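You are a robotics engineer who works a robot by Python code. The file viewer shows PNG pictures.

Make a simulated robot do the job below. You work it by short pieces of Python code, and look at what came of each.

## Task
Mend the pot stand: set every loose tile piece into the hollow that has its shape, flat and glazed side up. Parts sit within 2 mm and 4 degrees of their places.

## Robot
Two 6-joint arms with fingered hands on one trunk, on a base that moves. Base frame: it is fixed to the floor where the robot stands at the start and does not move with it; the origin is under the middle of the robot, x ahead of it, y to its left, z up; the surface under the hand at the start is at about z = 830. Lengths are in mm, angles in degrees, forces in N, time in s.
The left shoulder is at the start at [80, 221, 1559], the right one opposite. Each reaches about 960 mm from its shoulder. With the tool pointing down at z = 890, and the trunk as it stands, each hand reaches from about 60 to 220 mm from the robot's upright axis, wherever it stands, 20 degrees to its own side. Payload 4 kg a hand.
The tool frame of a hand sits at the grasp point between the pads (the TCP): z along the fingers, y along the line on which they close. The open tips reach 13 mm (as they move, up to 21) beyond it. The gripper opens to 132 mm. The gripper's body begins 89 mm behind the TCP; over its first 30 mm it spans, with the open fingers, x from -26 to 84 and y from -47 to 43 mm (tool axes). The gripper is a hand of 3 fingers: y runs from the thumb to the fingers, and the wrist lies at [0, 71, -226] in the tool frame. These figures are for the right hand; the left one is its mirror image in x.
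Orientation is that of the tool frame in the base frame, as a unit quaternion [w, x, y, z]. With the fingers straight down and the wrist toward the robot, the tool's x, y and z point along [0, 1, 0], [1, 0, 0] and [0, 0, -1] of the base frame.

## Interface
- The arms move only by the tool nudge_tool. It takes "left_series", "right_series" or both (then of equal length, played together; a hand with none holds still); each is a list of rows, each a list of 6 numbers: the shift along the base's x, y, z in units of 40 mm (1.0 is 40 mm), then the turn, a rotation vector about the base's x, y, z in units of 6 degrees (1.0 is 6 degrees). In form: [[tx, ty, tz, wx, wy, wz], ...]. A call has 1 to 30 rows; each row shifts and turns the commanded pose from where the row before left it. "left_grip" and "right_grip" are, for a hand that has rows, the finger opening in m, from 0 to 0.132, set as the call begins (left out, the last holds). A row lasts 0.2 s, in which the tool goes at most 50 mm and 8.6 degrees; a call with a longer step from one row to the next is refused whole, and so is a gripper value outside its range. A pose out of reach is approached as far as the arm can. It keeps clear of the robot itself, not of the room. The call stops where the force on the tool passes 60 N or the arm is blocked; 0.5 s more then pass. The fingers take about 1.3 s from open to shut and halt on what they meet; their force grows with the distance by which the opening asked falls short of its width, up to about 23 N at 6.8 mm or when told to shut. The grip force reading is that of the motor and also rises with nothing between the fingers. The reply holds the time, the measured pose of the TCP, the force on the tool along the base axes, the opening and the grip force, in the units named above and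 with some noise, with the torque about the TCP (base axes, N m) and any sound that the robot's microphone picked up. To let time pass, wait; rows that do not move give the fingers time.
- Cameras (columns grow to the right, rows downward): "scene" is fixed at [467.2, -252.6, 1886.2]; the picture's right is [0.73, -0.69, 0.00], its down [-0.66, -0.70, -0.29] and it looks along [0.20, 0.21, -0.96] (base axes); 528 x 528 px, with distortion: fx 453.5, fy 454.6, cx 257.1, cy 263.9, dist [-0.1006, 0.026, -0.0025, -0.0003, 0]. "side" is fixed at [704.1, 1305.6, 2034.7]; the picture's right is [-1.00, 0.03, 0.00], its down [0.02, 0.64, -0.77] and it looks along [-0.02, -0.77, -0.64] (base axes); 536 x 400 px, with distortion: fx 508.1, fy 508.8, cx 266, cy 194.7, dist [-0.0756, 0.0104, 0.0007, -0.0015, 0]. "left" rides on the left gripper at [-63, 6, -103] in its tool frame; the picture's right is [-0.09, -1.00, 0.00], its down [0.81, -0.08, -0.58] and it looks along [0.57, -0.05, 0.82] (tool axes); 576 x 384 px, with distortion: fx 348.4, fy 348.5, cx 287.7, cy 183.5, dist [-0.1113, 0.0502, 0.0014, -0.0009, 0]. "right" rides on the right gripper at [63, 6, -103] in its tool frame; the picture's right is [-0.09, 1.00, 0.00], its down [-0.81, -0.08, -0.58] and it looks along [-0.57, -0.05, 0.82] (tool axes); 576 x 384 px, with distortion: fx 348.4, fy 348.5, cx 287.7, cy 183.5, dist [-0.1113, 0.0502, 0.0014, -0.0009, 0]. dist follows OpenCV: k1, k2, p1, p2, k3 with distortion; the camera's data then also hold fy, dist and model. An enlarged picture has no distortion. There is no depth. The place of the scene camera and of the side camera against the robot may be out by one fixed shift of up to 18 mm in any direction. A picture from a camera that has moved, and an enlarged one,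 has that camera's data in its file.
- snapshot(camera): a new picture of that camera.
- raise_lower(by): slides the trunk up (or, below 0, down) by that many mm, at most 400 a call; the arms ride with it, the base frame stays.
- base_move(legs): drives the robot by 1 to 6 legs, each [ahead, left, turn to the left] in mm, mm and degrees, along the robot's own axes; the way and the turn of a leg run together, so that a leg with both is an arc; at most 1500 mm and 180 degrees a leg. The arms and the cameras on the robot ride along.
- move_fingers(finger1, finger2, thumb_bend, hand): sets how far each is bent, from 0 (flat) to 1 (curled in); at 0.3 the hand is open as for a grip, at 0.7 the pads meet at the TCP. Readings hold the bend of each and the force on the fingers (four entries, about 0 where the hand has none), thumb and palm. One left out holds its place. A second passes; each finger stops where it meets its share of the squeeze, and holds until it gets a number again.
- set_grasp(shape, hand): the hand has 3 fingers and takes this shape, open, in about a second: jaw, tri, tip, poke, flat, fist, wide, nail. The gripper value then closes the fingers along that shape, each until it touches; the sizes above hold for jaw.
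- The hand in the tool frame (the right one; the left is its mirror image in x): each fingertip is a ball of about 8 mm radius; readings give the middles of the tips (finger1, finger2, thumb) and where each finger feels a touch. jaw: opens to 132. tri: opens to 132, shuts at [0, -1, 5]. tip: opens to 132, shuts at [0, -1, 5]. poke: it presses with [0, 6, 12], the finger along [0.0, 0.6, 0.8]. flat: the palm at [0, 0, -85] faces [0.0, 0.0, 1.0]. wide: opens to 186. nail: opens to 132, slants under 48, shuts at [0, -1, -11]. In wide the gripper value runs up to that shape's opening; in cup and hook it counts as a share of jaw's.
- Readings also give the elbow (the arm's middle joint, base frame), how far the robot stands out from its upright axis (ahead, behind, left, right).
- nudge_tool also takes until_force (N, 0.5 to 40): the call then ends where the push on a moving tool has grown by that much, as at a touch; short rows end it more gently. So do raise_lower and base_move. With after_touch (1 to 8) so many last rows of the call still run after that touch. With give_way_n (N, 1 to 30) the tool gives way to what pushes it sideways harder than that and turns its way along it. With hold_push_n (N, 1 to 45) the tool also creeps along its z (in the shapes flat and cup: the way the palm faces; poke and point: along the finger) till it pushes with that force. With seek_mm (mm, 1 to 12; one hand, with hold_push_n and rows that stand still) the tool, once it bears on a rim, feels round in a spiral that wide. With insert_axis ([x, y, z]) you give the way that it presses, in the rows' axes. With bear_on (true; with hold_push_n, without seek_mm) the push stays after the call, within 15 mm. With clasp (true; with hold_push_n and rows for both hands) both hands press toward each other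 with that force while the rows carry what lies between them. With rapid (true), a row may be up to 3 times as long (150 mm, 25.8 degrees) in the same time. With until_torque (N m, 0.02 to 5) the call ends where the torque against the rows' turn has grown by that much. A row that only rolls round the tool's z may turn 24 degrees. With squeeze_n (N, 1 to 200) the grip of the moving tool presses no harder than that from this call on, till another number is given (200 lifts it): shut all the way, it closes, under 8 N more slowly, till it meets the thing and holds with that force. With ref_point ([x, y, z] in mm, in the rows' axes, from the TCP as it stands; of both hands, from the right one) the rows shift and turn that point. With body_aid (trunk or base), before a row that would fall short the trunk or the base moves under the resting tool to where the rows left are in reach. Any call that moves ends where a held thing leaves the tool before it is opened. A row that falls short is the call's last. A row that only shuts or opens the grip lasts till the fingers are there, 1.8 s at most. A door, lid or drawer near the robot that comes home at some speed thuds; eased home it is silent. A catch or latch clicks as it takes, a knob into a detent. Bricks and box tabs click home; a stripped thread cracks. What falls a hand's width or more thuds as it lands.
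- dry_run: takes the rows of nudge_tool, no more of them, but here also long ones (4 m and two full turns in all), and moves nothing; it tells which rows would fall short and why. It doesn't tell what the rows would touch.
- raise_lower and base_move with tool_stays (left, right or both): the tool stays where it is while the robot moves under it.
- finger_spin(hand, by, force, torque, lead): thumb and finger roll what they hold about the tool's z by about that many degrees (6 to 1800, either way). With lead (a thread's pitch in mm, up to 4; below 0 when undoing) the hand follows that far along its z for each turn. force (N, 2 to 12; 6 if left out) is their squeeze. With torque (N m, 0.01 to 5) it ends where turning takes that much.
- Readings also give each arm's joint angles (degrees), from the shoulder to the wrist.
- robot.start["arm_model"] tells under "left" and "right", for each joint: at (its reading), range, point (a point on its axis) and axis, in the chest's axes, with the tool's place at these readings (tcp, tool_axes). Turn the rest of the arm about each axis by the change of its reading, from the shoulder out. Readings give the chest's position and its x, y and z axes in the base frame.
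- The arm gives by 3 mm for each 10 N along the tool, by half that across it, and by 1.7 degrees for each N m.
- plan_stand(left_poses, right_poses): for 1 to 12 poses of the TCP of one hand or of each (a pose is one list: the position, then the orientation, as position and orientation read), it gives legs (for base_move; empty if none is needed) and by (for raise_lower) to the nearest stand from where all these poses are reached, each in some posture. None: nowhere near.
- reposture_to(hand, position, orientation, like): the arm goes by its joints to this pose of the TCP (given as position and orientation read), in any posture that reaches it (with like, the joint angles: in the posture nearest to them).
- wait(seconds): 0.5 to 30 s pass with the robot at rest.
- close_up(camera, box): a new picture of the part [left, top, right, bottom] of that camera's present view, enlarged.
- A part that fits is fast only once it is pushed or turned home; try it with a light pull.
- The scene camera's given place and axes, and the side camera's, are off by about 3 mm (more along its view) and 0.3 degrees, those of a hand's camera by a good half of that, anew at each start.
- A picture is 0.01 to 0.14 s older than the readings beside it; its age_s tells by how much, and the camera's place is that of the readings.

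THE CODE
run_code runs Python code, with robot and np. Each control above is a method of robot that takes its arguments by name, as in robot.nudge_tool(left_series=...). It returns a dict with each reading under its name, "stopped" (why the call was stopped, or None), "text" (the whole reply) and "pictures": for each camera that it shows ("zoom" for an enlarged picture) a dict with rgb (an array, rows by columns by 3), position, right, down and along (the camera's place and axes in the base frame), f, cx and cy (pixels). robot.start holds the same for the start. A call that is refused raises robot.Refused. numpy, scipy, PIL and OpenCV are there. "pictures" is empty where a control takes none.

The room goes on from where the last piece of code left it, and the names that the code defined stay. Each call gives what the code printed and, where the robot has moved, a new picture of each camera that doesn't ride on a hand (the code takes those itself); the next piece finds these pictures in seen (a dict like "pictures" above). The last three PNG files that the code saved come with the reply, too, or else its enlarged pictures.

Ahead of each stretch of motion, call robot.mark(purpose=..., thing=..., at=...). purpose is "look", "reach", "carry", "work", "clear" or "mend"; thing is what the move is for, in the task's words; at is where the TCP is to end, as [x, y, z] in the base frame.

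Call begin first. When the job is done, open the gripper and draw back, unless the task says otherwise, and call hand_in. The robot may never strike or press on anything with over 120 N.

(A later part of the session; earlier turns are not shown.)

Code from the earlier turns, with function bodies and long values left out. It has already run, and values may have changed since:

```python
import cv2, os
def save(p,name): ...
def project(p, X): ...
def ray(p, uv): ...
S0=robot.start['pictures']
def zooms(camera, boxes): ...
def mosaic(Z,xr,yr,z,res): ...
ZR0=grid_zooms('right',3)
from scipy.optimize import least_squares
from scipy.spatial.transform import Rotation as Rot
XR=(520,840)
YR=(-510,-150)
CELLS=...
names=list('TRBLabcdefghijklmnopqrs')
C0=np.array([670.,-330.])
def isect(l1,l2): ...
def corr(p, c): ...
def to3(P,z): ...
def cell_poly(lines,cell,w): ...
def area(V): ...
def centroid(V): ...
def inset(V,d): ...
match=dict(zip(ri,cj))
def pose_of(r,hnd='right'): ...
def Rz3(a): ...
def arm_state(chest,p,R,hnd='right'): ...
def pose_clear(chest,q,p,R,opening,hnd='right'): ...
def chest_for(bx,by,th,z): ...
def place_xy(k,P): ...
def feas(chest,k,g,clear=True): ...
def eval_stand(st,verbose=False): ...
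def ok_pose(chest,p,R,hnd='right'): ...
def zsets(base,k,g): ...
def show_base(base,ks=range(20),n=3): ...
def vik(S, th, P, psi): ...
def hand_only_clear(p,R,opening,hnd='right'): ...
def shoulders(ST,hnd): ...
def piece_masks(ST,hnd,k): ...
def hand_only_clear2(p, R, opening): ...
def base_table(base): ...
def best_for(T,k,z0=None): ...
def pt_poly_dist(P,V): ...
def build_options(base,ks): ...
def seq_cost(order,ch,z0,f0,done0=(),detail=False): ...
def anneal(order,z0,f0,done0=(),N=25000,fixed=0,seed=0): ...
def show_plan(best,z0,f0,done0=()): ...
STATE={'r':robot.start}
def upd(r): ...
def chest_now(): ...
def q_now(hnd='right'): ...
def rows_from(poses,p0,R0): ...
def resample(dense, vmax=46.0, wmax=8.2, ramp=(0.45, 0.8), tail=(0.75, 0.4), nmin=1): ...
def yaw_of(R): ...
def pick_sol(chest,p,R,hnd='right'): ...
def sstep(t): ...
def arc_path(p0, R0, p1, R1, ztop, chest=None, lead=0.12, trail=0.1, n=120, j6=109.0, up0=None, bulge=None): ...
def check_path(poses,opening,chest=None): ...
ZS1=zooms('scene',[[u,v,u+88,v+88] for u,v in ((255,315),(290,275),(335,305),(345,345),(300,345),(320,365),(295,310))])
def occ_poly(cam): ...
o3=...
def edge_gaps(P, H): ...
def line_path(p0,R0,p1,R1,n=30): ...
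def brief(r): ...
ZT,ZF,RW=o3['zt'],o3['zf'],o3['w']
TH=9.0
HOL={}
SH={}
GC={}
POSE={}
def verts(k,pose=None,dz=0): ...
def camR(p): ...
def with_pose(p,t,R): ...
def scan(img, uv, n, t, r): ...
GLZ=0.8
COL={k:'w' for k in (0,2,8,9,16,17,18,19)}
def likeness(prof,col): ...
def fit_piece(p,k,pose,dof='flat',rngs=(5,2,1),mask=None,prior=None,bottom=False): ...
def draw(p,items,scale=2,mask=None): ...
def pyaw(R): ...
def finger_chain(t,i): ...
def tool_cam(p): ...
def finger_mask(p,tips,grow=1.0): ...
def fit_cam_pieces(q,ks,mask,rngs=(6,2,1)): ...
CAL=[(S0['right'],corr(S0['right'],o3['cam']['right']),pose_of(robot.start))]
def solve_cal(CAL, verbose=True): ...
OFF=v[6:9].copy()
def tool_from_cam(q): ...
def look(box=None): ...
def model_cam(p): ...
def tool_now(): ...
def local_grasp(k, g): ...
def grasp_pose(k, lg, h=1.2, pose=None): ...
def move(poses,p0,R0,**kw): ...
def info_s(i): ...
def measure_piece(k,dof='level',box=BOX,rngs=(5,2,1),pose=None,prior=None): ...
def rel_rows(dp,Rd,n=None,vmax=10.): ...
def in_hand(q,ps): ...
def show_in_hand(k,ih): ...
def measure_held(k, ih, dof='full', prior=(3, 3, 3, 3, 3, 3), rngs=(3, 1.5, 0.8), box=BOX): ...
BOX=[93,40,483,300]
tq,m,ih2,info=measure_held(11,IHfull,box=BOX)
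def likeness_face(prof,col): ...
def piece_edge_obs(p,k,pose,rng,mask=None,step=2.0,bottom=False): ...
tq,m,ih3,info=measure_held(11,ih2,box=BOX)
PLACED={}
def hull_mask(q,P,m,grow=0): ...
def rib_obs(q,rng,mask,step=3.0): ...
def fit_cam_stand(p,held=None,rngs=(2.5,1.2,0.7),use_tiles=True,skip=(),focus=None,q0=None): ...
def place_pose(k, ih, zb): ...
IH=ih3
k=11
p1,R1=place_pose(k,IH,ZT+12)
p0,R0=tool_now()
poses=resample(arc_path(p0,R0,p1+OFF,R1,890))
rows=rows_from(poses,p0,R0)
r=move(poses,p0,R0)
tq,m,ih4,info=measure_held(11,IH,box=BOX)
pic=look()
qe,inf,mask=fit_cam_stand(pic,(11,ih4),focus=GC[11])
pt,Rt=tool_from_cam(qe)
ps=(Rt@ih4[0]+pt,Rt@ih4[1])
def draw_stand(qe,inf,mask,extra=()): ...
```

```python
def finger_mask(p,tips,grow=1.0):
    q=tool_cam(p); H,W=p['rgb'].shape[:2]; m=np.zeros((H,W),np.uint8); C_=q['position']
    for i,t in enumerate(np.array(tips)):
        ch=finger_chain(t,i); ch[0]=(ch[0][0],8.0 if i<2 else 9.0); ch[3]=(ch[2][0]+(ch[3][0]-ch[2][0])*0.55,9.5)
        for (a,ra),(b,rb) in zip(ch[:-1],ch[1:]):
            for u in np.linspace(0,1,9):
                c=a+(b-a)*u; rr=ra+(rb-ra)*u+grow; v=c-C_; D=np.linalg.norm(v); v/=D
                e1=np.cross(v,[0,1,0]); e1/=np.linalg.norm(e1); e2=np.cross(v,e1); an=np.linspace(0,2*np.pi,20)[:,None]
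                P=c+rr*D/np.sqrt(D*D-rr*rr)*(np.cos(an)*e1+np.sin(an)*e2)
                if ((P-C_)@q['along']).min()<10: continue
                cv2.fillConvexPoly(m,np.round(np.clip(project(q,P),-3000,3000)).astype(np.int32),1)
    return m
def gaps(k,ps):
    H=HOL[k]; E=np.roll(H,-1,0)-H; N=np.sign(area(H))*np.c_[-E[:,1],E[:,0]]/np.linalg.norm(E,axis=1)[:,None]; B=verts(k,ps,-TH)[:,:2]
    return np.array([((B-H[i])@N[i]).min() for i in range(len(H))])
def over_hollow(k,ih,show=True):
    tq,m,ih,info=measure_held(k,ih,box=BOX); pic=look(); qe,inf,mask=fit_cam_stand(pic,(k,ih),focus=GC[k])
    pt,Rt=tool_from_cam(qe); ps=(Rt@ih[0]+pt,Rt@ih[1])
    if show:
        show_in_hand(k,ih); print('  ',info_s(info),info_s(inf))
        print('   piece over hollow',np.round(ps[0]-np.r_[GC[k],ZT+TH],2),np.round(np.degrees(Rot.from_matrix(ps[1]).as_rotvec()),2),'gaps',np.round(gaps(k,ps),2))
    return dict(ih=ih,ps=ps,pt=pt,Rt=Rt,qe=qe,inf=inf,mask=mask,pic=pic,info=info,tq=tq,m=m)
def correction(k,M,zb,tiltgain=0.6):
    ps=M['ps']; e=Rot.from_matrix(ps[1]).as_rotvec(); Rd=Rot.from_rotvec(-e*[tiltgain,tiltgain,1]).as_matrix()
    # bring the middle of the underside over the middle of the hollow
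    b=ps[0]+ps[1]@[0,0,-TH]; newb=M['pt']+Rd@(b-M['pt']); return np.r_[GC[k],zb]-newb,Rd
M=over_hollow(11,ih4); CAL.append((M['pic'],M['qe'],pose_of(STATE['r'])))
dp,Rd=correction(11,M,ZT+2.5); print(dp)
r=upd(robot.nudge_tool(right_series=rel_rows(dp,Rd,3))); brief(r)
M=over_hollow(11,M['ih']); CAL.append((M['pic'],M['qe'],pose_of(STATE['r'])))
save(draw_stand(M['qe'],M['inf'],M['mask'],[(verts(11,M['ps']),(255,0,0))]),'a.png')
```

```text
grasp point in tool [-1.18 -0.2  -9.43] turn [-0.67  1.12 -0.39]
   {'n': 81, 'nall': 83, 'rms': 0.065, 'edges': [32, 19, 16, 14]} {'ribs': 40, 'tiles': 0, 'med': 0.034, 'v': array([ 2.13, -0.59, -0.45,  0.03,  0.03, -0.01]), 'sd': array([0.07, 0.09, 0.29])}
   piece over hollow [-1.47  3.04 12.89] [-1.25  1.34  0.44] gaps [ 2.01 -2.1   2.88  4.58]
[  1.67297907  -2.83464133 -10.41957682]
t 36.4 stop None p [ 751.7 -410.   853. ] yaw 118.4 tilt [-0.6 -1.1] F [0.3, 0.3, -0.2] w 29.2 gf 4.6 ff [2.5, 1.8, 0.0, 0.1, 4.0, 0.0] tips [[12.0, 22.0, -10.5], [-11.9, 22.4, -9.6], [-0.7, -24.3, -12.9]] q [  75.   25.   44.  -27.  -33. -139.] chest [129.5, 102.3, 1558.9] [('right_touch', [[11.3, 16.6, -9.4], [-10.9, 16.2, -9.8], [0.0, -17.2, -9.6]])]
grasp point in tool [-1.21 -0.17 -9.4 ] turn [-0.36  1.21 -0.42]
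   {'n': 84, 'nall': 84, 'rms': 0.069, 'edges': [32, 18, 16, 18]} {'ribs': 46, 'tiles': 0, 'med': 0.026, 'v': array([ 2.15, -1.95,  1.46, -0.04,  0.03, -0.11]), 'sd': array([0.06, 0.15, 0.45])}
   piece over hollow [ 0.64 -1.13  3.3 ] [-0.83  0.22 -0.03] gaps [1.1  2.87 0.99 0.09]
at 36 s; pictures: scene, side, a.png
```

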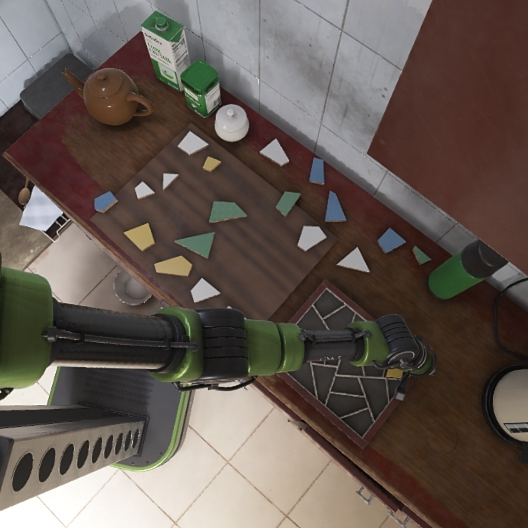

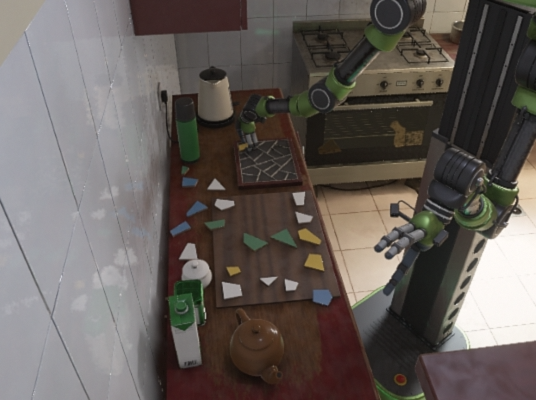

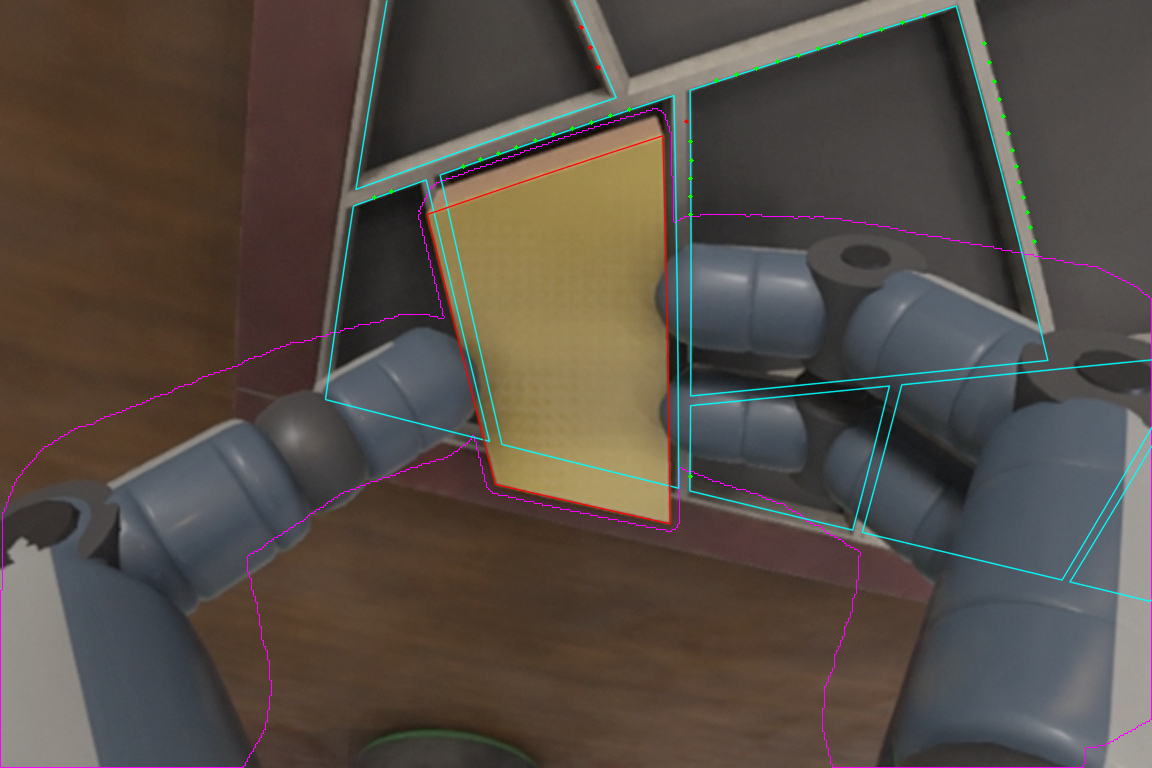

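```python
# frame edges from the scene enlargements
Lr=o3['lines']; FR={}
RECT=np.array([isect(Lr[a],Lr[b]) for a,b in (('L','T'),('T','R'),('R','B'),('B','L'))])
Am=mosaic([corr(z,o3['cam']['scene']) for z in ZS1],XR,YR,ZT,0.1).astype(np.float32)
for i,nm in enumerate('TRBL'):
    a,b=RECT[i],RECT[(i+1)%4]; d=(b-a)/np.linalg.norm(b-a); nn=np.sign(area(RECT))*np.array([d[1],-d[0]]); ts=np.arange(-4,22,0.1)
    P=(a+(b-a)*np.linspace(0.05,0.95,200)[:,None])[:,None]+ts[None,:,None]*nn
    prof=cv2.remap(Am,((YR[1]-P[...,1])/0.1).astype(np.float32),((XR[1]-P[...,0])/0.1).astype(np.float32),cv2.INTER_LINEAR); prof=np.median(prof,0)
    g=prof[:-4,1]-prof[4:,1]; tg=ts[2:-2]; j=np.argmax(g*(tg<3)); c_=prof[:,2]/(prof[:,1]+1); g2=(c_[:-4]-c_[4:])*(tg>10); print(nm,'rib/frame',round(tg[j],2),'outer',round(tg[g2.argmax()],2),np.round(prof[[38,50,100,170,185,195,205,230]]).astype(int).tolist())
r=upd(robot.wait(seconds=0.5)); brief(r)
save(draw(look([100,20,400,220]),[],2),'a.png')
```

```text
T rib/frame 0.7 outer 16.5 [[155, 145, 134], [98, 75, 64], [83, 51, 49], [83, 53, 50], [84, 54, 52], [84, 57, 52], [51, 36, 30], [46, 33, 24]]
R rib/frame -0.1 outer 15.7 [[136, 123, 114], [81, 53, 50], [84, 51, 49], [84, 52, 48], [85, 52, 47], [71, 46, 39], [49, 34, 23], [52, 35, 24]]
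B rib/frame -0.1 outer 17.2 [[147, 135, 126], [90, 61, 57], [88, 56, 54], [90, 57, 54], [89, 58, 53], [111, 76, 65], [108, 76, 66], [70, 39, 31]]
L rib/frame 0.3 outer 16.5 [[180, 170, 160], [83, 57, 50], [87, 57, 57], [89, 60, 58], [91, 62, 59], [88, 63, 60], [54, 38, 31], [59, 42, 33]]
t 36.9 stop None p [ 751.4 -409.9  852.7] yaw 118.4 tilt [-0.6 -1.1] F [-0.3, -0.4, -1.1] w 29.2 gf 4.4 ff [2.5, 1.9, 0.0, 0.0, 4.1, 0.0] tips [[12.0, 22.0, -10.5], [-11.9, 22.4, -9.6], [-0.7, -24.3, -12.9]] q [  75.   25.   44.  -27.  -33. -139.] chest [129.5, 102.3, 1558.9] [('right_touch', [[12.5, 15.4, -10.1], [-11.2, 15.6, -9.6], [0.4, -16.8, -9.9]])]
at 37 s; pictures: scene, side, a.png
```

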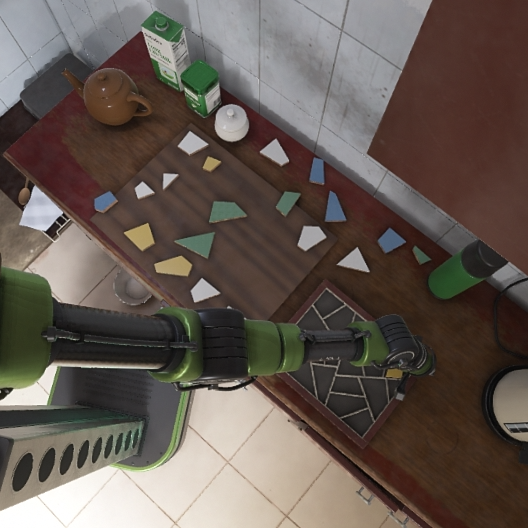

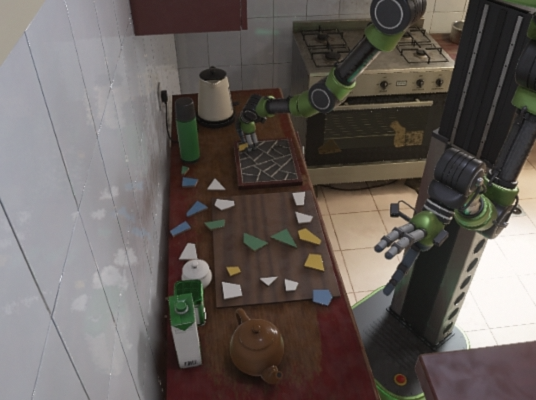

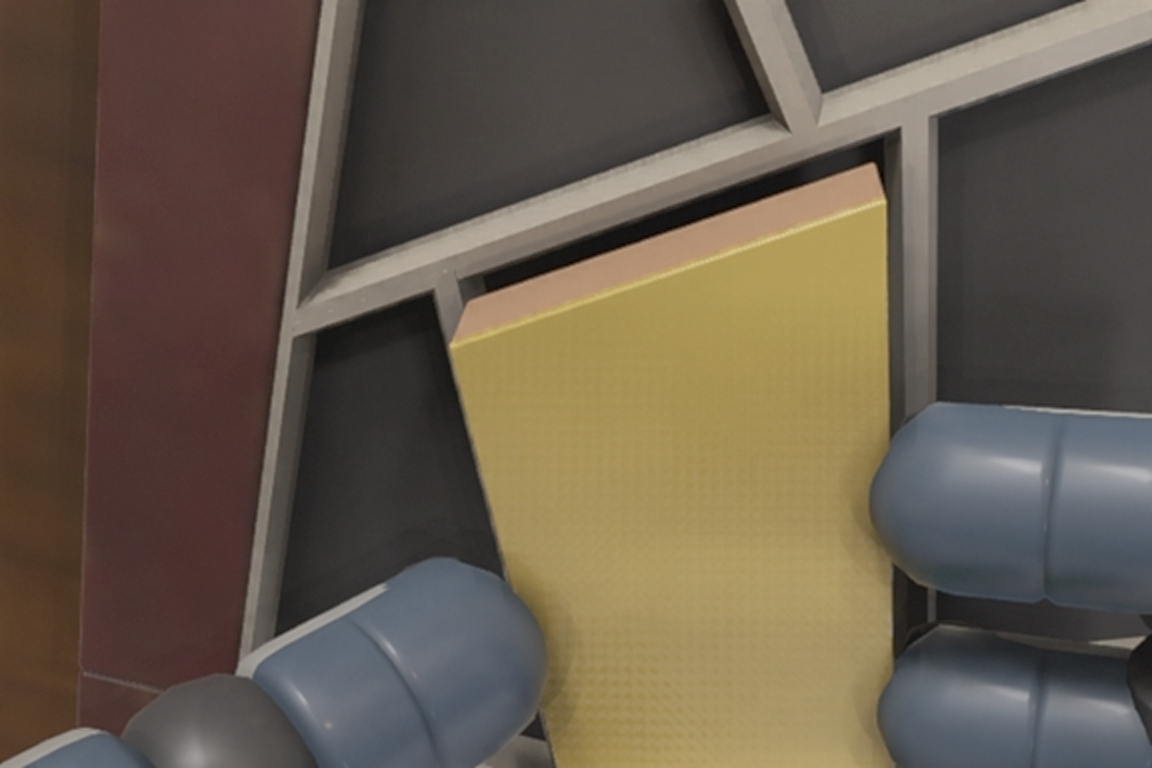

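```python
LN={k:v.copy() for k,v in o3['lines'].items()}; LN['T'][1]+=0.75; LN['L'][1]-=0.35
HV=[cell_poly(LN,c,RW) for c in CELLS]; RECT=np.array([isect(LN[a],LN[b]) for a,b in (('L','T'),('T','R'),('R','B'),('B','L'))])
oldGC=dict(GC)
for k in range(20):
    H=HV[match[k]]; sh=np.argmin(np.linalg.norm(H-HOL[k][0],axis=1)); HOL[k]=np.roll(H,-sh,0)
    V=inset(HOL[k],1.52); GC[k]=centroid(V); SH[k]=V-GC[k]
    if k!=13: print(k,COL[k],np.round(edge_gaps(o3['P'][k][:,:2],HOL[k]),2),end='; ')
    if k!=11:
        X=o3['P'][k]; A_=to3(SH[k],0); Rr_,_=Rot.align_vectors(X-X.mean(0),A_-A_.mean(0)); POSE[k]=(X.mean(0)-Rr_.apply(A_.mean(0)),Rr_.as_matrix())
print()
def hidden_by(q,X,polys):
    # does the line of sight from X to the camera pass through one of the prisms (poly, z0, z1)?
    hid=np.zeros(len(X),bool); D=q['position']-X
    for V,z0,z1 in polys:
        if np.linalg.norm(V.mean(0)-X[:,:2].mean(0))>110: continue
        E=np.roll(V,-1,0)-V; N=np.sign(area(V))*np.c_[-E[:,1],E[:,0]]/np.linalg.norm(E,axis=1)[:,None]
        for z in np.linspace(z0,z1,5):
            P=X[:,:2]+D[:,:2]*((z-X[:,2])/D[:,2])[:,None]; hid|=(z>X[:,2])&((P@N.T-(V*N).sum(1)).min(1)>-0.5)
    return hid
def rib_obs(q,rng,mask,step=3.0):
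    img=q['rgb'].astype(np.float32); H,W=img.shape[:2]; out=[]; C_=q['position']
    prisms=[(verts(k,ps)[:,:2],ZT-2,ps[0][2]) for k,ps in PLACED.items()]; segs=[]
    for k in range(20):
        V=HOL[k]; sg=np.sign(area(V)); E=np.roll(V,-1,0)-V; N=sg*np.c_[-E[:,1],E[:,0]]/np.linalg.norm(E,axis=1)[:,None]
        for i in range(len(V)):
            a,b=V[i],V[(i+1)%len(V)]; nn=-N[i]; face=nn@(C_[:2]-a)/(C_[2]-ZT)      # nn points to the rib
            if face>0.02: segs.append((a,b,nn,ZT,k,1.0,None))
            elif face<-0.04 and k not in PLACED: segs.append((a,b,nn,ZF,k,0.7,(V,N)))
    for i in range(4):
        a,b=RECT[i],RECT[(i+1)%4]; d=(b-a)/np.linalg.norm(b-a); nn=-np.sign(area(RECT))*np.array([d[1],-d[0]]); segs.append((a+nn*0.1,b+nn*0.1,nn,ZT,99,0.8,None))
    for a,b,nn,z,k,wt,cell in segs:
        L=np.linalg.norm(b-a); d=(b-a)/L
        if L<10: continue
        X=to3(a+np.arange(3.5,L-3.5,step)[:,None]*d,z); dd=X-C_; zz=dd@q['along']
        X=X[(zz>30)&(np.hypot(dd@q['right'],dd@q['down'])<1.3*zz)]
        if len(X) and cell is not None:
            P=X[:,:2]+(C_[:2]-X[:,:2])*(ZT-ZF)/(C_[2]-ZF); X=X[(P@cell[1].T-(cell[0]*cell[1]).sum(1)).min(1)>0.15]
        if len(X) and prisms: X=X[~(hidden_by(q,X,prisms)|hidden_by(q,X-np.r_[nn,0]*0.3,prisms))]
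        if len(X)==0: continue
        uv=project(q,X); ok=(uv[:,0]>4)&(uv[:,0]<W-5)&(uv[:,1]>4)&(uv[:,1]<H-5); X=X[ok]; uv=uv[ok]
        if len(X)==0: continue
        tt=project(q,X+np.r_[d,0]*0.5)-uv; tt/=np.linalg.norm(tt,axis=1)[:,None]; n=np.c_[tt[:,1],-tt[:,0]]
        n*=np.sign(((project(q,X+np.r_[nn,0]*0.5)-uv)*n).sum(1))[:,None]
        ts,prof=scan(img,uv,n,tt,max(rng*q['f']/np.linalg.norm(X.mean(0)-C_),1.2)); lk=np.log(prof[...,1]*0.5+prof[...,2]*0.5+25)*100 if rng>1 else prof[...,1]*0.5+prof[...,2]*0.5
        g=lk[:,8:]-lk[:,:-8]; tg=ts[4:-4]; j=g.argmax(1)
        for m in range(len(X)):
            jj=j[m]
            if g[m,jj]<10 or jj<2 or jj>len(tg)-3: continue
            lo=max(jj-5,0); hi=min(jj+6,len(tg)); w=np.clip(g[m,lo:hi]-0.6*g[m,jj],0,None); e=uv[m]+n[m]*(w@tg[lo:hi]/w.sum())
            if any(mask[int(np.clip(round(z_[1]),0,H-1)),int(np.clip(round(z_[0]),0,W-1))] for z_ in (e,uv[m],uv[m]+2*n[m])): continue
            out.append((X[m],e,n[m],k,wt))
    return out
def fit_cam_stand(p,held=None,rngs=(3.5,2,1.2,0.7),use_tiles=True,skip=(),focus=None,q0=None):
    q0=model_cam(p) if q0 is None else with_pose(p,q0['position'],camR(q0)); mask=finger_mask(p,STATE['r']['right_fingertips'],2.0)
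    if held: hull_mask(tool_cam(p),np.vstack([verts(held[0],held[1]),verts(held[0],held[1],-TH)]),mask,3)
    def mk(v):
        Rm=camR(q0); Rn=Rot.from_rotvec(np.radians(v[3:])).as_matrix()@Rm; return with_pose(q0,q0['position']+Rm[:,2]*130+v[:3]-Rn[:,2]*130,Rn)
    v=np.zeros(6)
    for rng in rngs:
        qq=mk(v); ob=[o for o in rib_obs(qq,rng,mask) if o[3] not in skip]; nr=len(ob)
        if use_tiles:
            for k,ps in PLACED.items():
                if k in skip: continue
                for o in piece_edge_obs(qq,k,ps,rng,mask,step=4): ob.append((ps[1]@o[0]+ps[0],o[1],o[2],-1-k,0.7))
        X,e,n,wt=[np.array([o[i] for o in ob]) for i in (0,1,2,4)]; mm=np.linalg.norm(X-q0['position'],axis=1)/q0['f']
        if focus is not None: wt=wt/(1+(np.linalg.norm(X[:,:2]-focus,axis=1)/100)**2)
        f=lambda v: np.r_[((project(mk(v),X)-e)*n).sum(1)*mm*wt/(0.12 if rng<1.5 else 0.3),v/np.array([2,2,1.5,0.2,0.2,0.25])]
        s_=least_squares(f,v,loss='soft_l1' if rng>1.5 else 'cauchy',f_scale=1.5); v=s_.x
    res=f(v)[:len(ob)]*0.12/wt; sd=np.sqrt(np.diag(np.linalg.inv(s_.jac.T@s_.jac)))
    return mk(v),dict(ribs=nr,tiles=len(ob)-nr,good=int((np.abs(res)<0.3).sum()),med=round(float(np.median(np.abs(res))),3),v=np.round(v,2),sd=np.round(sd[:3],2),ob=ob,res=res),mask
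CAL=CAL[:3]
M=over_hollow(11,M['ih']); CAL.append((M['pic'],M['qe'],pose_of(STATE['r'])))
save(draw_stand(M['qe'],M['inf'],M['mask'],[(verts(11,M['ps']),(255,0,0))]),'a.png')
```

```text
0 w [1.47 0.1 ]; 1 y [1.59 0.14]; 2 w [1.44 0.12]; 3 b [1.58 0.14]; 4 b [1.54 0.16]; 5 b [1.65 0.19]; 6 g [1.67 0.28]; 7 g [1.64 0.1 ]; 8 w [1.54 0.13]; 9 w [1.49 0.06]; 10 g [1.55 0.11]; 11 y [1.6 0.1]; 12 g [1.72 0.22]; 14 y [1.51 0.07]; 15 y [1.71 0.31]; 16 w [1.44 0.14]; 17 w [1.6  0.24]; 18 w [1.55 0.01]; 19 w [1.62 0.12]; 
grasp point in tool [-1.5  -0.19 -9.35] turn [-0.53  2.07 -0.45]
   {'n': 83, 'nall': 83, 'rms': 0.027, 'edges': [32, 18, 16, 17]} {'ribs': 117, 'tiles': 0, 'good': 78, 'med': 0.075, 'v': array([ 2.17, -1.29, -0.15,  0.31,  0.22,  0.  ]), 'sd': array([0.05, 0.04, 0.1 ])}
   piece over hollow [ 0.35 -0.5   1.37] [-0.72  1.24  0.1 ] gaps [1.19 2.06 1.42 0.86]
at 37 s; pictures: a.png
```

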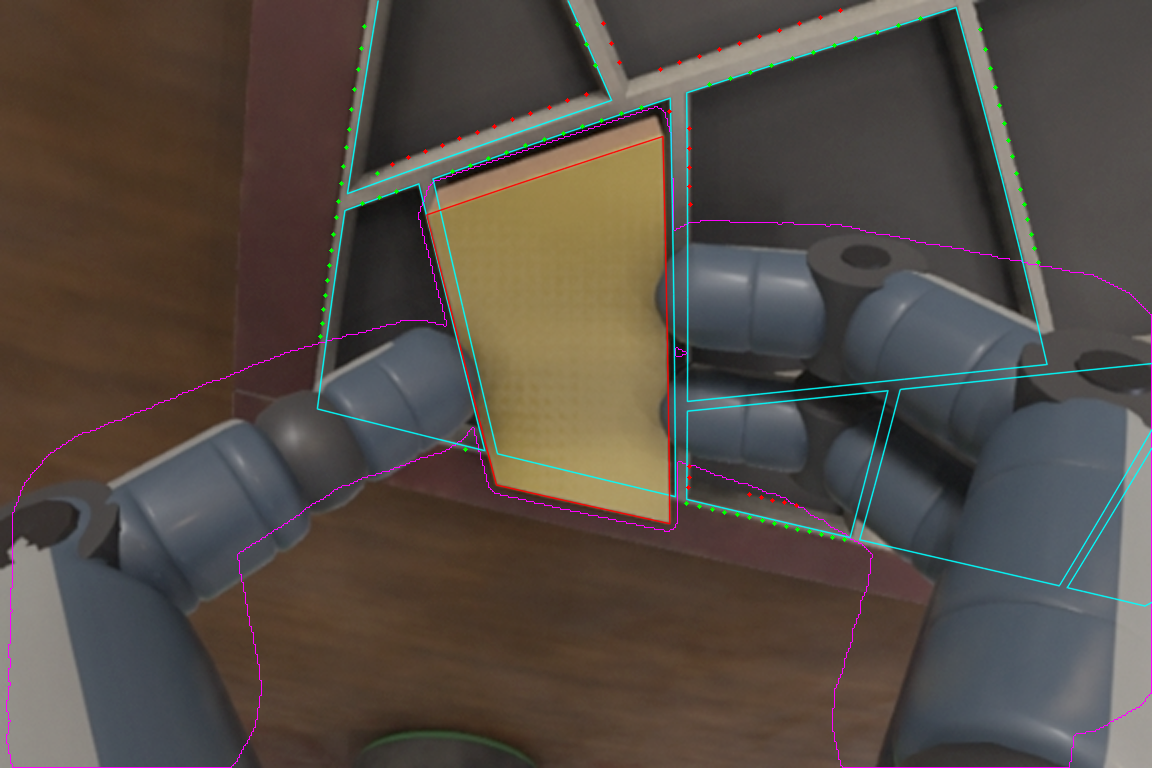

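```python
def view_edges(q,mask,LN_,w,zt,zf,rng=0.7,step=3.0):
    img=q['rgb'].astype(np.float32); H,W=img.shape[:2]; out=[]; C_=q['position']; Rm=camR(q)
    prisms=[(verts(k,ps)[:,:2],ZT-2,ps[0][2]) for k,ps in PLACED.items()]; filled={match[k] for k in PLACED}; segs=[]
    for ci,cell in enumerate(CELLS):
        V=cell_poly(LN_,cell,w); sg=np.sign(area(V)); E=np.roll(V,-1,0)-V; N=sg*np.c_[-E[:,1],E[:,0]]/np.linalg.norm(E,axis=1)[:,None]
        for i,nm in enumerate(cell):
            a,b=V[i],V[(i+1)%len(V)]; nn=-N[i]; face=nn@(C_[:2]-a)/(C_[2]-zt); l=LN_[nm]; sgn=np.sign(N[i]@[np.cos(l[0]),np.sin(l[0])])
            pxw=-face*(zt-zf)*q['f']/np.linalg.norm(C_-np.r_[(a+b)/2,zt])/np.hypot(1,face)
            if face>0.02: segs.append((a,b,nn,0,nm,sgn,None))
            elif face<-0.04:
                if ci not in filled: segs.append((a,b,nn,1,nm,sgn,(V,N)))
                if pxw>5: segs.append((a,b,nn,2,nm,sgn,None))
    RC=np.array([isect(LN_[a],LN_[b]) for a,b in (('L','T'),('T','R'),('R','B'),('B','L'))])
    for i,nm in enumerate('TRBL'):
        a,b=RC[i],RC[(i+1)%4]; d=(b-a)/np.linalg.norm(b-a); nn=-np.sign(area(RC))*np.array([d[1],-d[0]]); l=LN_[nm]
        segs.append((a,b,nn,3,nm,np.sign(nn@[np.cos(l[0]),np.sin(l[0])]),None))
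    for a,b,nn,ty,nm,sgn,cell in segs:
        L=np.linalg.norm(b-a); d=(b-a)/L
        if L<10: continue
        X=to3(a+np.arange(3.5,L-3.5,step)[:,None]*d,zf if ty==1 else zt); dd=X-C_; zz=dd@q['along']
        X=X[(zz>30)&(np.hypot(dd@q['right'],dd@q['down'])<1.3*zz)]
        if len(X) and cell is not None:
            P=X[:,:2]+(C_[:2]-X[:,:2])*(zt-zf)/(C_[2]-zf); X=X[(P@cell[1].T-(cell[0]*cell[1]).sum(1)).min(1)>0.15]
        if len(X)==0: continue
        uv=project(q,X); ok=(uv[:,0]>8)&(uv[:,0]<W-9)&(uv[:,1]>8)&(uv[:,1]<H-9); X=X[ok]
        if len(X) and prisms: X=X[~(hidden_by(q,X,prisms)|hidden_by(q,X-np.r_[nn,0]*0.3,prisms))]
        if len(X)==0: continue
        uv=project(q,X); tt=project(q,X+np.r_[d,0]*0.5)-uv; tt/=np.linalg.norm(tt,axis=1)[:,None]; n=np.c_[tt[:,1],-tt[:,0]]
        n*=np.sign(((project(q,X+np.r_[nn,0]*0.5)-uv)*n).sum(1))[:,None]; dist=np.linalg.norm(X.mean(0)-C_)
        ts,prof=scan(img,uv,n,tt,max(rng*q['f']/dist,0.8)); lk=prof[...,1]*0.5+prof[...,2]*0.5
        g=lk[:,8:]-lk[:,:-8]; tg=ts[4:-4]
        if ty==2: g=np.abs(g)
        j=g.argmax(1)
        for m in range(len(X)):
            jj=j[m]
            if g[m,jj]<10 or jj<2 or jj>len(tg)-3: continue
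            lo=max(jj-5,0); hi=min(jj+6,len(tg)); w_=np.clip(g[m,lo:hi]-0.6*g[m,jj],0,None); e=uv[m]+n[m]*(w_@tg[lo:hi]/w_.sum())
            if mask is not None and any(mask[int(np.clip(round(z_[1]),0,H-1)),int(np.clip(round(z_[0]),0,W-1))] for z_ in (e,uv[m]+2*n[m])): continue
            out.append((names.index(nm),sgn,ty,*(ray(q,e)[0]@Rm),dist/q['f']))
    return out
VIEWS=[]
def add_view(qe,pics,masks,rng=0.7):
    ob=[]
    for p,m in zip(pics,masks): ob+=view_edges(with_pose(p,qe['position'],camR(qe)),m,LN,RW,ZT,ZF,rng)
    VIEWS.append(dict(t=qe['position'].copy(),R=camR(qe),ob=np.array(ob))); return len(ob)
def hand_masks(pics,tips,held=None):
    out=[]
    for p in pics:
        m=finger_mask(p,tips,2.0)
        if held: hull_mask(tool_cam(p),np.vstack([verts(held[0],held[1]),verts(held[0],held[1],-TH)]),m,4)
        out.append(m)
    return out
def stand_ba():
    L0=np.array([LN[k] for k in names]); nv=len(VIEWS)
    def parts(x):
        Lm=L0+x[:46].reshape(23,2)*[0.01,1]; w,dz,dl=x[46:49]; rs=[]
        for i,Vw in enumerate(VIEWS):
            c=x[49+6*i:55+6*i]; Rn=Rot.from_rotvec(np.radians(c[3:])).as_matrix()@Vw['R']; D=(Vw['t'][2]-ZT)/-Vw['R'][2,2]; t=Vw['t']+Vw['R'][:,2]*D+c[:3]-Rn[:,2]*D
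            ob=Vw['ob']; d=ob[:,3:6]@Rn.T; ty=ob[:,2]; X=t+d*((np.where(ty==1,ZT-dz,ZT)-t[2])/d[:,2])[:,None]; l=Lm[ob[:,0].astype(int)]
            rs.append(((X[:,0]-C0[0])*np.cos(l[:,0])+(X[:,1]-C0[1])*np.sin(l[:,0])-l[:,1])*ob[:,1]-np.where(ty==3,dl,w/2))
        return Lm,rs
    def f(x):
        Lm,rs=parts(x); out=[r_/(0.06+0.35*Vw['ob'][:,6])/np.where(Vw['ob'][:,2]==2,1.5,1) for r_,Vw in zip(rs,VIEWS)]
        i=names.index; pri=[x[49:55]*np.array([20,20,20,200,200,200])]+[x[49+6*j:55+6*j]/np.array([1,1,1,.3,.3,.3]) for j in range(1,nv)]
        return np.concatenate(out+pri+[x[:46]/0.7,[np.sin(Lm[i('T'),0]-Lm[i('B'),0])*3e4,np.cos(Lm[i('T'),0]-Lm[i('R'),0])*3e4,np.cos(Lm[i('T'),0]-Lm[i('L'),0])*3e4]])
    s_=least_squares(f,np.r_[np.zeros(46),RW,ZT-ZF,0.1,np.zeros(6*nv)],loss='soft_l1',max_nfev=25); Lm,rs=parts(s_.x)
    print('w, depth, frame',np.round(s_.x[46:49],2),'line shifts',np.round(s_.x[1:46:2],2))
    for r_,Vw in zip(rs,VIEWS): print('  ',len(r_),[(ty,int((Vw['ob'][:,2]==ty).sum()),round(float(np.median(r_[Vw['ob'][:,2]==ty])),2),round(float(np.median(np.abs(r_[Vw['ob'][:,2]==ty]))),2)) for ty in range(4) if (Vw['ob'][:,2]==ty).any()])
    return {k:Lm[j] for j,k in enumerate(names)},s_.x
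add_view(corr(S0['scene'],o3['cam']['scene']),ZS1,[None]*len(ZS1),0.9)
add_view(corr(S0['right'],o3['cam']['right']),ZR0,hand_masks(ZR0,robot.start['right_fingertips']),0.9)
ZH=zooms('right',[[90,0,330,160],[290,0,530,160],[90,120,330,280],[290,160,530,320]])
add_view(M['qe'],ZH,hand_masks(ZH,STATE['r']['right_fingertips'],(11,M['ih'])),0.9)
LN2,xs=stand_ba(); print(np.round(xs[49:].reshape(-1,6),2))
```

```text
w, depth, frame [ 2.81  5.38 -0.12] line shifts [-0.27 -0.25  0.01  0.23 -0.12 -0.46 -0.12 -0.34 -0.23  0.39 -0.17 -0.29
 -0.15 -0.2  -0.12 -0.17 -0.03 -0.22 -0.24 -0.33 -0.21 -0.14 -0.21]
   4190 [(0, 1772, 0.03, 0.08), (1, 1831, 0.09, 0.14), (3, 587, -0.02, 0.12)]
   1691 [(0, 590, -0.11, 0.19), (1, 485, -0.09, 0.21), (2, 374, -0.39, 0.39), (3, 242, -0.01, 0.06)]
   229 [(0, 59, -0.02, 0.03), (1, 72, 0.08, 0.09), (2, 57, -0.81, 0.81), (3, 41, 0.02, 0.03)]
[[ 0.01 -0.   -0.01  0.   -0.01  0.  ]
 [-0.05 -0.16 -0.14  0.12 -0.05  0.03]
 [ 0.02 -0.15 -0.19  0.03 -0.09 -0.1 ]]
at 37 s; pictures: 204_zoom.png, 205_zoom.png, 206_zoom.png
```

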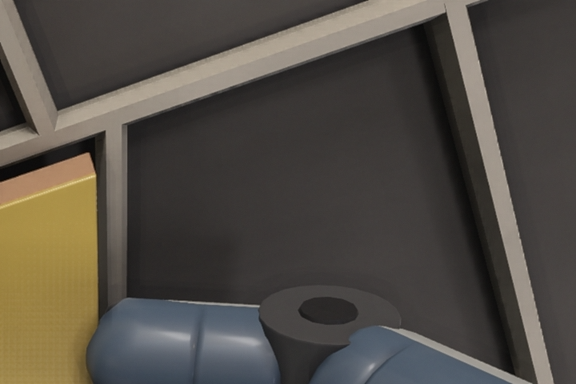

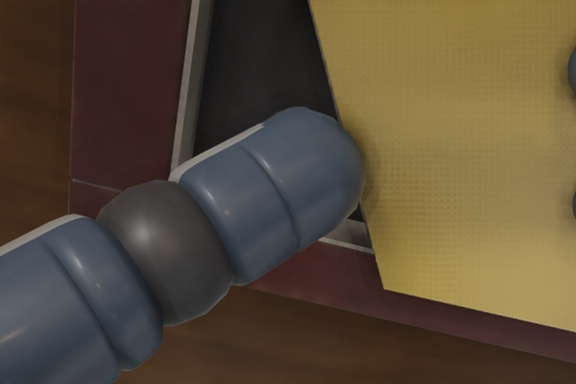

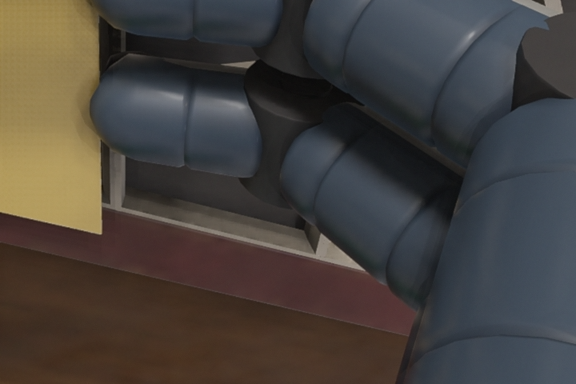

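```python
WT,WB=2.1,3.4
def rib_segs(C_,LN_,fmm,types):
    filled={match[k] for k in PLACED}; segs=[]; slope=(WB-WT)/2/(ZT-ZF)
    for ci,cell in enumerate(CELLS):
        V=cell_poly(LN_,cell,WT); Vb=cell_poly(LN_,cell,WB); sg=np.sign(area(V)); E=np.roll(V,-1,0)-V; N=sg*np.c_[-E[:,1],E[:,0]]/np.linalg.norm(E,axis=1)[:,None]
        for i,nm in enumerate(cell):
            j=(i+1)%len(V); a,b=V[i],V[j]; nn=-N[i]; face=nn@(C_[:2]-a)/(C_[2]-ZT); l=LN_[nm]; sgn=np.sign(N[i]@[np.cos(l[0]),np.sin(l[0])])
            pxw=(slope-face)*(ZT-ZF)*fmm/np.linalg.norm(C_-np.r_[(a+b)/2,ZT])/np.hypot(1,face)
            if face>slope+0.02: segs.append((a,b,nn,0,nm,sgn,None,ci))
            elif pxw>2.5:
                if ci not in filled: segs.append((Vb[i],Vb[j],nn,1,nm,sgn,(V,N),ci))
                if pxw>5 and 2 in types: segs.append((a,b,nn,2,nm,sgn,None,ci))
    RC=np.array([isect(LN_[a],LN_[b]) for a,b in (('L','T'),('T','R'),('R','B'),('B','L'))])
    for i,nm in enumerate('TRBL'):
        a,b=RC[i],RC[(i+1)%4]; d=(b-a)/np.linalg.norm(b-a); nn=-np.sign(area(RC))*np.array([d[1],-d[0]]); l=LN_[nm]
        segs.append((a+nn*DL,b+nn*DL,nn,3,nm,np.sign(nn@[np.cos(l[0]),np.sin(l[0])]),None,99))
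    return segs
DL=-0.1
def rib_edges(q,mask,rng,types=(0,1,2,3),step=3.0,log=False):
    img=q['rgb'].astype(np.float32); H,W=img.shape[:2]; out=[]; C_=q['position']
    prisms=[(verts(k,ps)[:,:2],ZT-2,ps[0][2]) for k,ps in PLACED.items()]
    for a,b,nn,ty,nm,sgn,cell,ci in rib_segs(C_,LN,q['f'],types):
        L=np.linalg.norm(b-a); d=(b-a)/L
        if L<10: continue
        X=to3(a+np.arange(3.5,L-3.5,step)[:,None]*d,ZF if ty==1 else ZT); dd=X-C_; zz=dd@q['along']
        X=X[(zz>30)&(np.hypot(dd@q['right'],dd@q['down'])<1.3*zz)]
        if len(X) and cell is not None:
            P=X[:,:2]+(C_[:2]-X[:,:2])*(ZT-ZF)/(C_[2]-ZF); X=X[(P@cell[1].T-(cell[0]*cell[1]).sum(1)).min(1)>0.15]
        if len(X)==0: continue
        uv=project(q,X); ok=(uv[:,0]>5)&(uv[:,0]<W-6)&(uv[:,1]>5)&(uv[:,1]<H-6); X=X[ok]
        if len(X) and prisms: X=X[~(hidden_by(q,X,prisms)|hidden_by(q,X-np.r_[nn,0]*0.3,prisms))]
        if len(X)==0: continue
        uv=project(q,X); tt=project(q,X+np.r_[d,0]*0.5)-uv; tt/=np.linalg.norm(tt,axis=1)[:,None]; n=np.c_[tt[:,1],-tt[:,0]]
        n*=np.sign(((project(q,X+np.r_[nn,0]*0.5)-uv)*n).sum(1))[:,None]; dist=np.linalg.norm(X.mean(0)-C_)
        ts,prof=scan(img,uv,n,tt,max((min(rng,0.5) if ty==2 else rng)*q['f']/dist,0.8)); lk=prof[...,1]*0.5+prof[...,2]*0.5
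        if log: lk=np.log(lk+25)*100
        g=lk[:,8:]-lk[:,:-8]; tg=ts[4:-4]
        if ty==2: g=np.abs(g)
        j=g.argmax(1)
        for m in range(len(X)):
            jj=j[m]
            if g[m,jj]<10 or jj<2 or jj>len(tg)-3: continue
            lo=max(jj-5,0); hi=min(jj+6,len(tg)); w_=np.clip(g[m,lo:hi]-0.6*g[m,jj],0,None); e=uv[m]+n[m]*(w_@tg[lo:hi]/w_.sum())
            if mask is not None and any(mask[int(np.clip(round(z_[1]),0,H-1)),int(np.clip(round(z_[0]),0,W-1))] for z_ in (e,uv[m],e+2*n[m])): continue
            out.append((X[m],e,n[m],ci,ty,nm,sgn,dist/q['f']))
    return out
def rib_obs(q,rng,mask,step=3.0):
    inv={h_:k for k,h_ in match.items()}; inv[99]=99
    return [(o[0],o[1],o[2],inv[o[3]],(1.0,0.7,0.5,0.9)[o[4]]) for o in rib_edges(q,mask,rng,(0,1,3),step,log=rng>1)]
VSRC=[]
def add_view(qe,pics,masks): VSRC.append(dict(t=qe['position'].copy(),R=camR(qe),pics=pics,masks=masks,placed=dict(PLACED)))
def stand_ba(rng=0.8):
    global PLACED,LN,WT,WB,ZF,DL,HV,RECT
    keep=PLACED
    for Vw in VSRC:
        PLACED=Vw['placed']; ob=[]
        for p,m in zip(Vw['pics'],Vw['masks']):
            q=with_pose(p,Vw['t'],Vw['R']); ob+=[(names.index(o[5]),o[6],o[4],*(ray(q,o[1])[0]@Vw['R']),o[7]) for o in rib_edges(q,m,rng,step=3.0 if Vw['t'][2]<1000 else 6.0)]
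        Vw['ob']=np.array(ob)
    PLACED=keep; L0=np.array([LN[k] for k in names]); nv=len(VSRC)
    def cam(Vw,c):
        Rn=Rot.from_rotvec(np.radians(c[3:])).as_matrix()@Vw['R']; D=(Vw['t'][2]-ZT)/-Vw['R'][2,2]; return Vw['t']+Vw['R'][:,2]*D+c[:3]-Rn[:,2]*D,Rn
    def parts(x):
        Lm=L0+x[:46].reshape(23,2)*[0.01,1]; wt,wb,dz,dl=x[46:50]; rs=[]
        for i,Vw in enumerate(VSRC):
            t,Rn=cam(Vw,x[50+6*i:56+6*i]); ob=Vw['ob']; d=ob[:,3:6]@Rn.T; ty=ob[:,2]; X=t+d*((np.where(ty==1,ZT-dz,ZT)-t[2])/d[:,2])[:,None]; l=Lm[ob[:,0].astype(int)]
            rs.append(((X[:,0]-C0[0])*np.cos(l[:,0])+(X[:,1]-C0[1])*np.sin(l[:,0])-l[:,1])*ob[:,1]-np.where(ty==3,dl,np.where(ty==1,wb,wt)/2))
        return Lm,rs
    def f(x):
        Lm,rs=parts(x); out=[r_/(0.05+0.45*Vw['ob'][:,6])/np.where(Vw['ob'][:,2]==2,1.5,1) for r_,Vw in zip(rs,VSRC)]
        i=names.index; pri=[x[50:56]*np.array([20,20,20,200,200,200])]+[x[50+6*j:56+6*j]/np.array([1,1,1,.3,.3,.3]) for j in range(1,nv)]
        return np.concatenate(out+pri+[x[:46]/0.7,[np.sin(Lm[i('T'),0]-Lm[i('B'),0])*3e4,np.cos(Lm[i('T'),0]-Lm[i('R'),0])*3e4,np.cos(Lm[i('T'),0]-Lm[i('L'),0])*3e4]])
    s_=least_squares(f,np.r_[np.zeros(46),WT,WB,ZT-ZF,DL,np.zeros(6*nv)],loss='soft_l1',max_nfev=20); x=s_.x; Lm,rs=parts(x)
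    print('top, foot, depth, frame',np.round(x[46:50],2),'largest line shift',np.round(np.abs(x[1:46:2]).max(),2))
    for i,(r_,Vw) in enumerate(zip(rs,VSRC)):
        print('  ',[(ty,int((Vw['ob'][:,2]==ty).sum()),round(float(np.median(r_[Vw['ob'][:,2]==ty])),2),round(float(np.median(np.abs(r_[Vw['ob'][:,2]==ty]))),2)) for ty in range(4) if (Vw['ob'][:,2]==ty).any()])
        Vw['t'],Vw['R']=cam(Vw,x[50+6*i:56+6*i])
    LN={k:Lm[j] for j,k in enumerate(names)}; WT,WB,DL=x[46],x[47],x[49]; ZF=ZT-x[48]
add_view(corr(S0['scene'],o3['cam']['scene']),ZS1,[None]*len(ZS1))
add_view(corr(S0['right'],o3['cam']['right']),ZR0,hand_masks(ZR0,robot.start['right_fingertips']))
add_view(M['qe'],ZH,hand_masks(ZH,STATE['r']['right_fingertips'],(11,M['ih'])))
LN=LN2
for rng in (0.9,0.7,0.6): stand_ba(rng)
def update_shapes(inset_c,verbose=True):
    global HV
    HV=[cell_poly(LN,c,WT) for c in CELLS]; gs=[]
    for k in range(20):
        H=HV[match[k]]; sh=np.argmin(np.linalg.norm(H-HOL[k][0],axis=1)); HOL[k]=np.roll(H,-sh,0)
        V=inset(HOL[k],inset_c-WT/2); GC[k]=centroid(V); SH[k]=V-GC[k]
        if k!=13: gs.append(edge_gaps(o3['P'][k][:,:2],HOL[k]))
    gs=np.array(gs)
    if verbose: print('inset from the centre line',np.round(gs[:,0]+WT/2,2),np.round(gs[:,1],2))
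update_shapes(2.72)
```

```text
top, foot, depth, frame [ 2.25  3.59  5.14 -0.04] largest line shift 0.56
   [(0, 524, 0.02, 0.07), (1, 872, 0.03, 0.06), (2, 53, -0.08, 0.08), (3, 302, 0.02, 0.05)]
   [(0, 279, -0.02, 0.08), (1, 296, 0.0, 0.09), (2, 275, -0.03, 0.08), (3, 124, -0.07, 0.12)]
   [(0, 45, -0.0, 0.02), (1, 75, 0.01, 0.04), (2, 59, -0.09, 0.09), (3, 41, 0.03, 0.03)]
top, foot, depth, frame [ 2.18  3.62  5.16 -0.03] largest line shift 0.19
   [(0, 363, 0.02, 0.06), (1, 866, 0.03, 0.06), (2, 12, -0.11, 0.11), (3, 302, 0.02, 0.05)]
   [(0, 279, -0.01, 0.07), (1, 280, -0.01, 0.09), (2, 256, 0.01, 0.06), (3, 124, -0.06, 0.12)]
   [(0, 45, -0.02, 0.02), (1, 73, 0.05, 0.07), (2, 84, -0.08, 0.08), (3, 42, 0.02, 0.02)]
top, foot, depth, frame [ 2.14  3.68  5.16 -0.02] largest line shift 0.14
   [(0, 301, 0.0, 0.04), (1, 957, 0.02, 0.06), (2, 51, 0.01, 0.06), (3, 302, 0.02, 0.05)]
   [(0, 279, -0.0, 0.06), (1, 274, 0.01, 0.07), (2, 254, 0.03, 0.06), (3, 124, -0.05, 0.09)]
   [(0, 45, -0.02, 0.02), (1, 63, 0.04, 0.06), (2, 82, -0.06, 0.06), (3, 42, 0.01, 0.02)]
inset from the centre line [2.62 2.71 2.63 2.69 2.68 2.82 2.79 2.85 2.69 2.8  2.69 2.72 2.91 2.72
 3.07 2.45 2.74 2.7  2.78] [0.08 0.05 0.09 0.14 0.12 0.09 0.3  0.11 0.05 0.08 0.11 0.08 0.24 0.09
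 0.48 0.37 0.11 0.02 0.08]
at 37 s; pictures: none, as the robot has not moved
```

```python
RECT=np.array([isect(LN[a],LN[b]) for a,b in (('L','T'),('T','R'),('R','B'),('B','L'))])
M=over_hollow(11,M['ih'])
dp,Rd=correction(11,M,ZT-3.5,tiltgain=0.3); print(dp)
rows=[[float(x) for x in np.r_[dp[:2]/40,-0.5/40,np.degrees(Rot.from_matrix(Rd).as_rotvec())/6]]]+[[0,0,float((dp[2]+0.5)/4/40),0,0,0]]*4
r=upd(robot.nudge_tool(right_series=rows,until_force=2)); brief(r)
M=over_hollow(11,M['ih'])
save(draw_stand(M['qe'],M['inf'],M['mask'],[(verts(11,M['ps']),(255,0,0))]),'a.png')
```

```text
grasp point in tool [-1.31 -0.17 -9.62] turn [-0.56  2.02 -0.52]
   {'n': 83, 'nall': 83, 'rms': 0.03, 'edges': [32, 18, 16, 17]} {'ribs': 118, 'tiles': 0, 'good': 118, 'med': 0.036, 'v': array([ 2.13, -1.39, -0.21,  0.14, -0.02, -0.13]), 'sd': array([0.04, 0.03, 0.08])}
   piece over hollow [ 0.09 -0.49  1.56] [-0.84  0.97  0.03] gaps [1.18 2.15 1.77 1.12]
[ 0.06318916  0.62460742 -5.07446088]
t 38.7 stop stopped in row 5 (right hand): the force on the tool changed by as much as was asked; the commanded pose now lies on the row's line, as far along as the tool got p [ 751.7 -407.2  848.5] yaw 118.5 tilt [-0.1 -1.3] F [0.1, 1.0, 2.6] w 28.1 gf 5.1 ff [1.5, 1.1, 0.0, 0.1, 2.4, 0.0] tips [[12.7, 21.6, -10.3], [-11.9, 21.1, -10.9], [0.5, -21.4, -14.0]] q [  75.   26.   42.  -27.  -32. -139.] chest [130.5, 102.7, 1558.7] [('right_touch', [[12.4, 13.1, -9.9], [-10.7, 14.4, -10.8], [-0.4, -18.0, -6.1]])]
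grasp point in tool [-1.29 -1.66 -7.74] turn [-9.27  0.94 -0.4 ]
   {'n': 73, 'nall': 78, 'rms': 0.031, 'edges': [26, 18, 16, 13]} {'ribs': 113, 'tiles': 0, 'good': 113, 'med': 0.042, 'v': array([ 2.55, -0.09,  0.43,  0.28, -0.04,  0.  ]), 'sd': array([0.04, 0.03, 0.08])}
   piece over hollow [ 1.76 -0.94 -3.41] [7.57 3.92 0.  ] gaps [2.63 2.14 0.41 1.48]
at 39 s; pictures: scene, side, a.png
```

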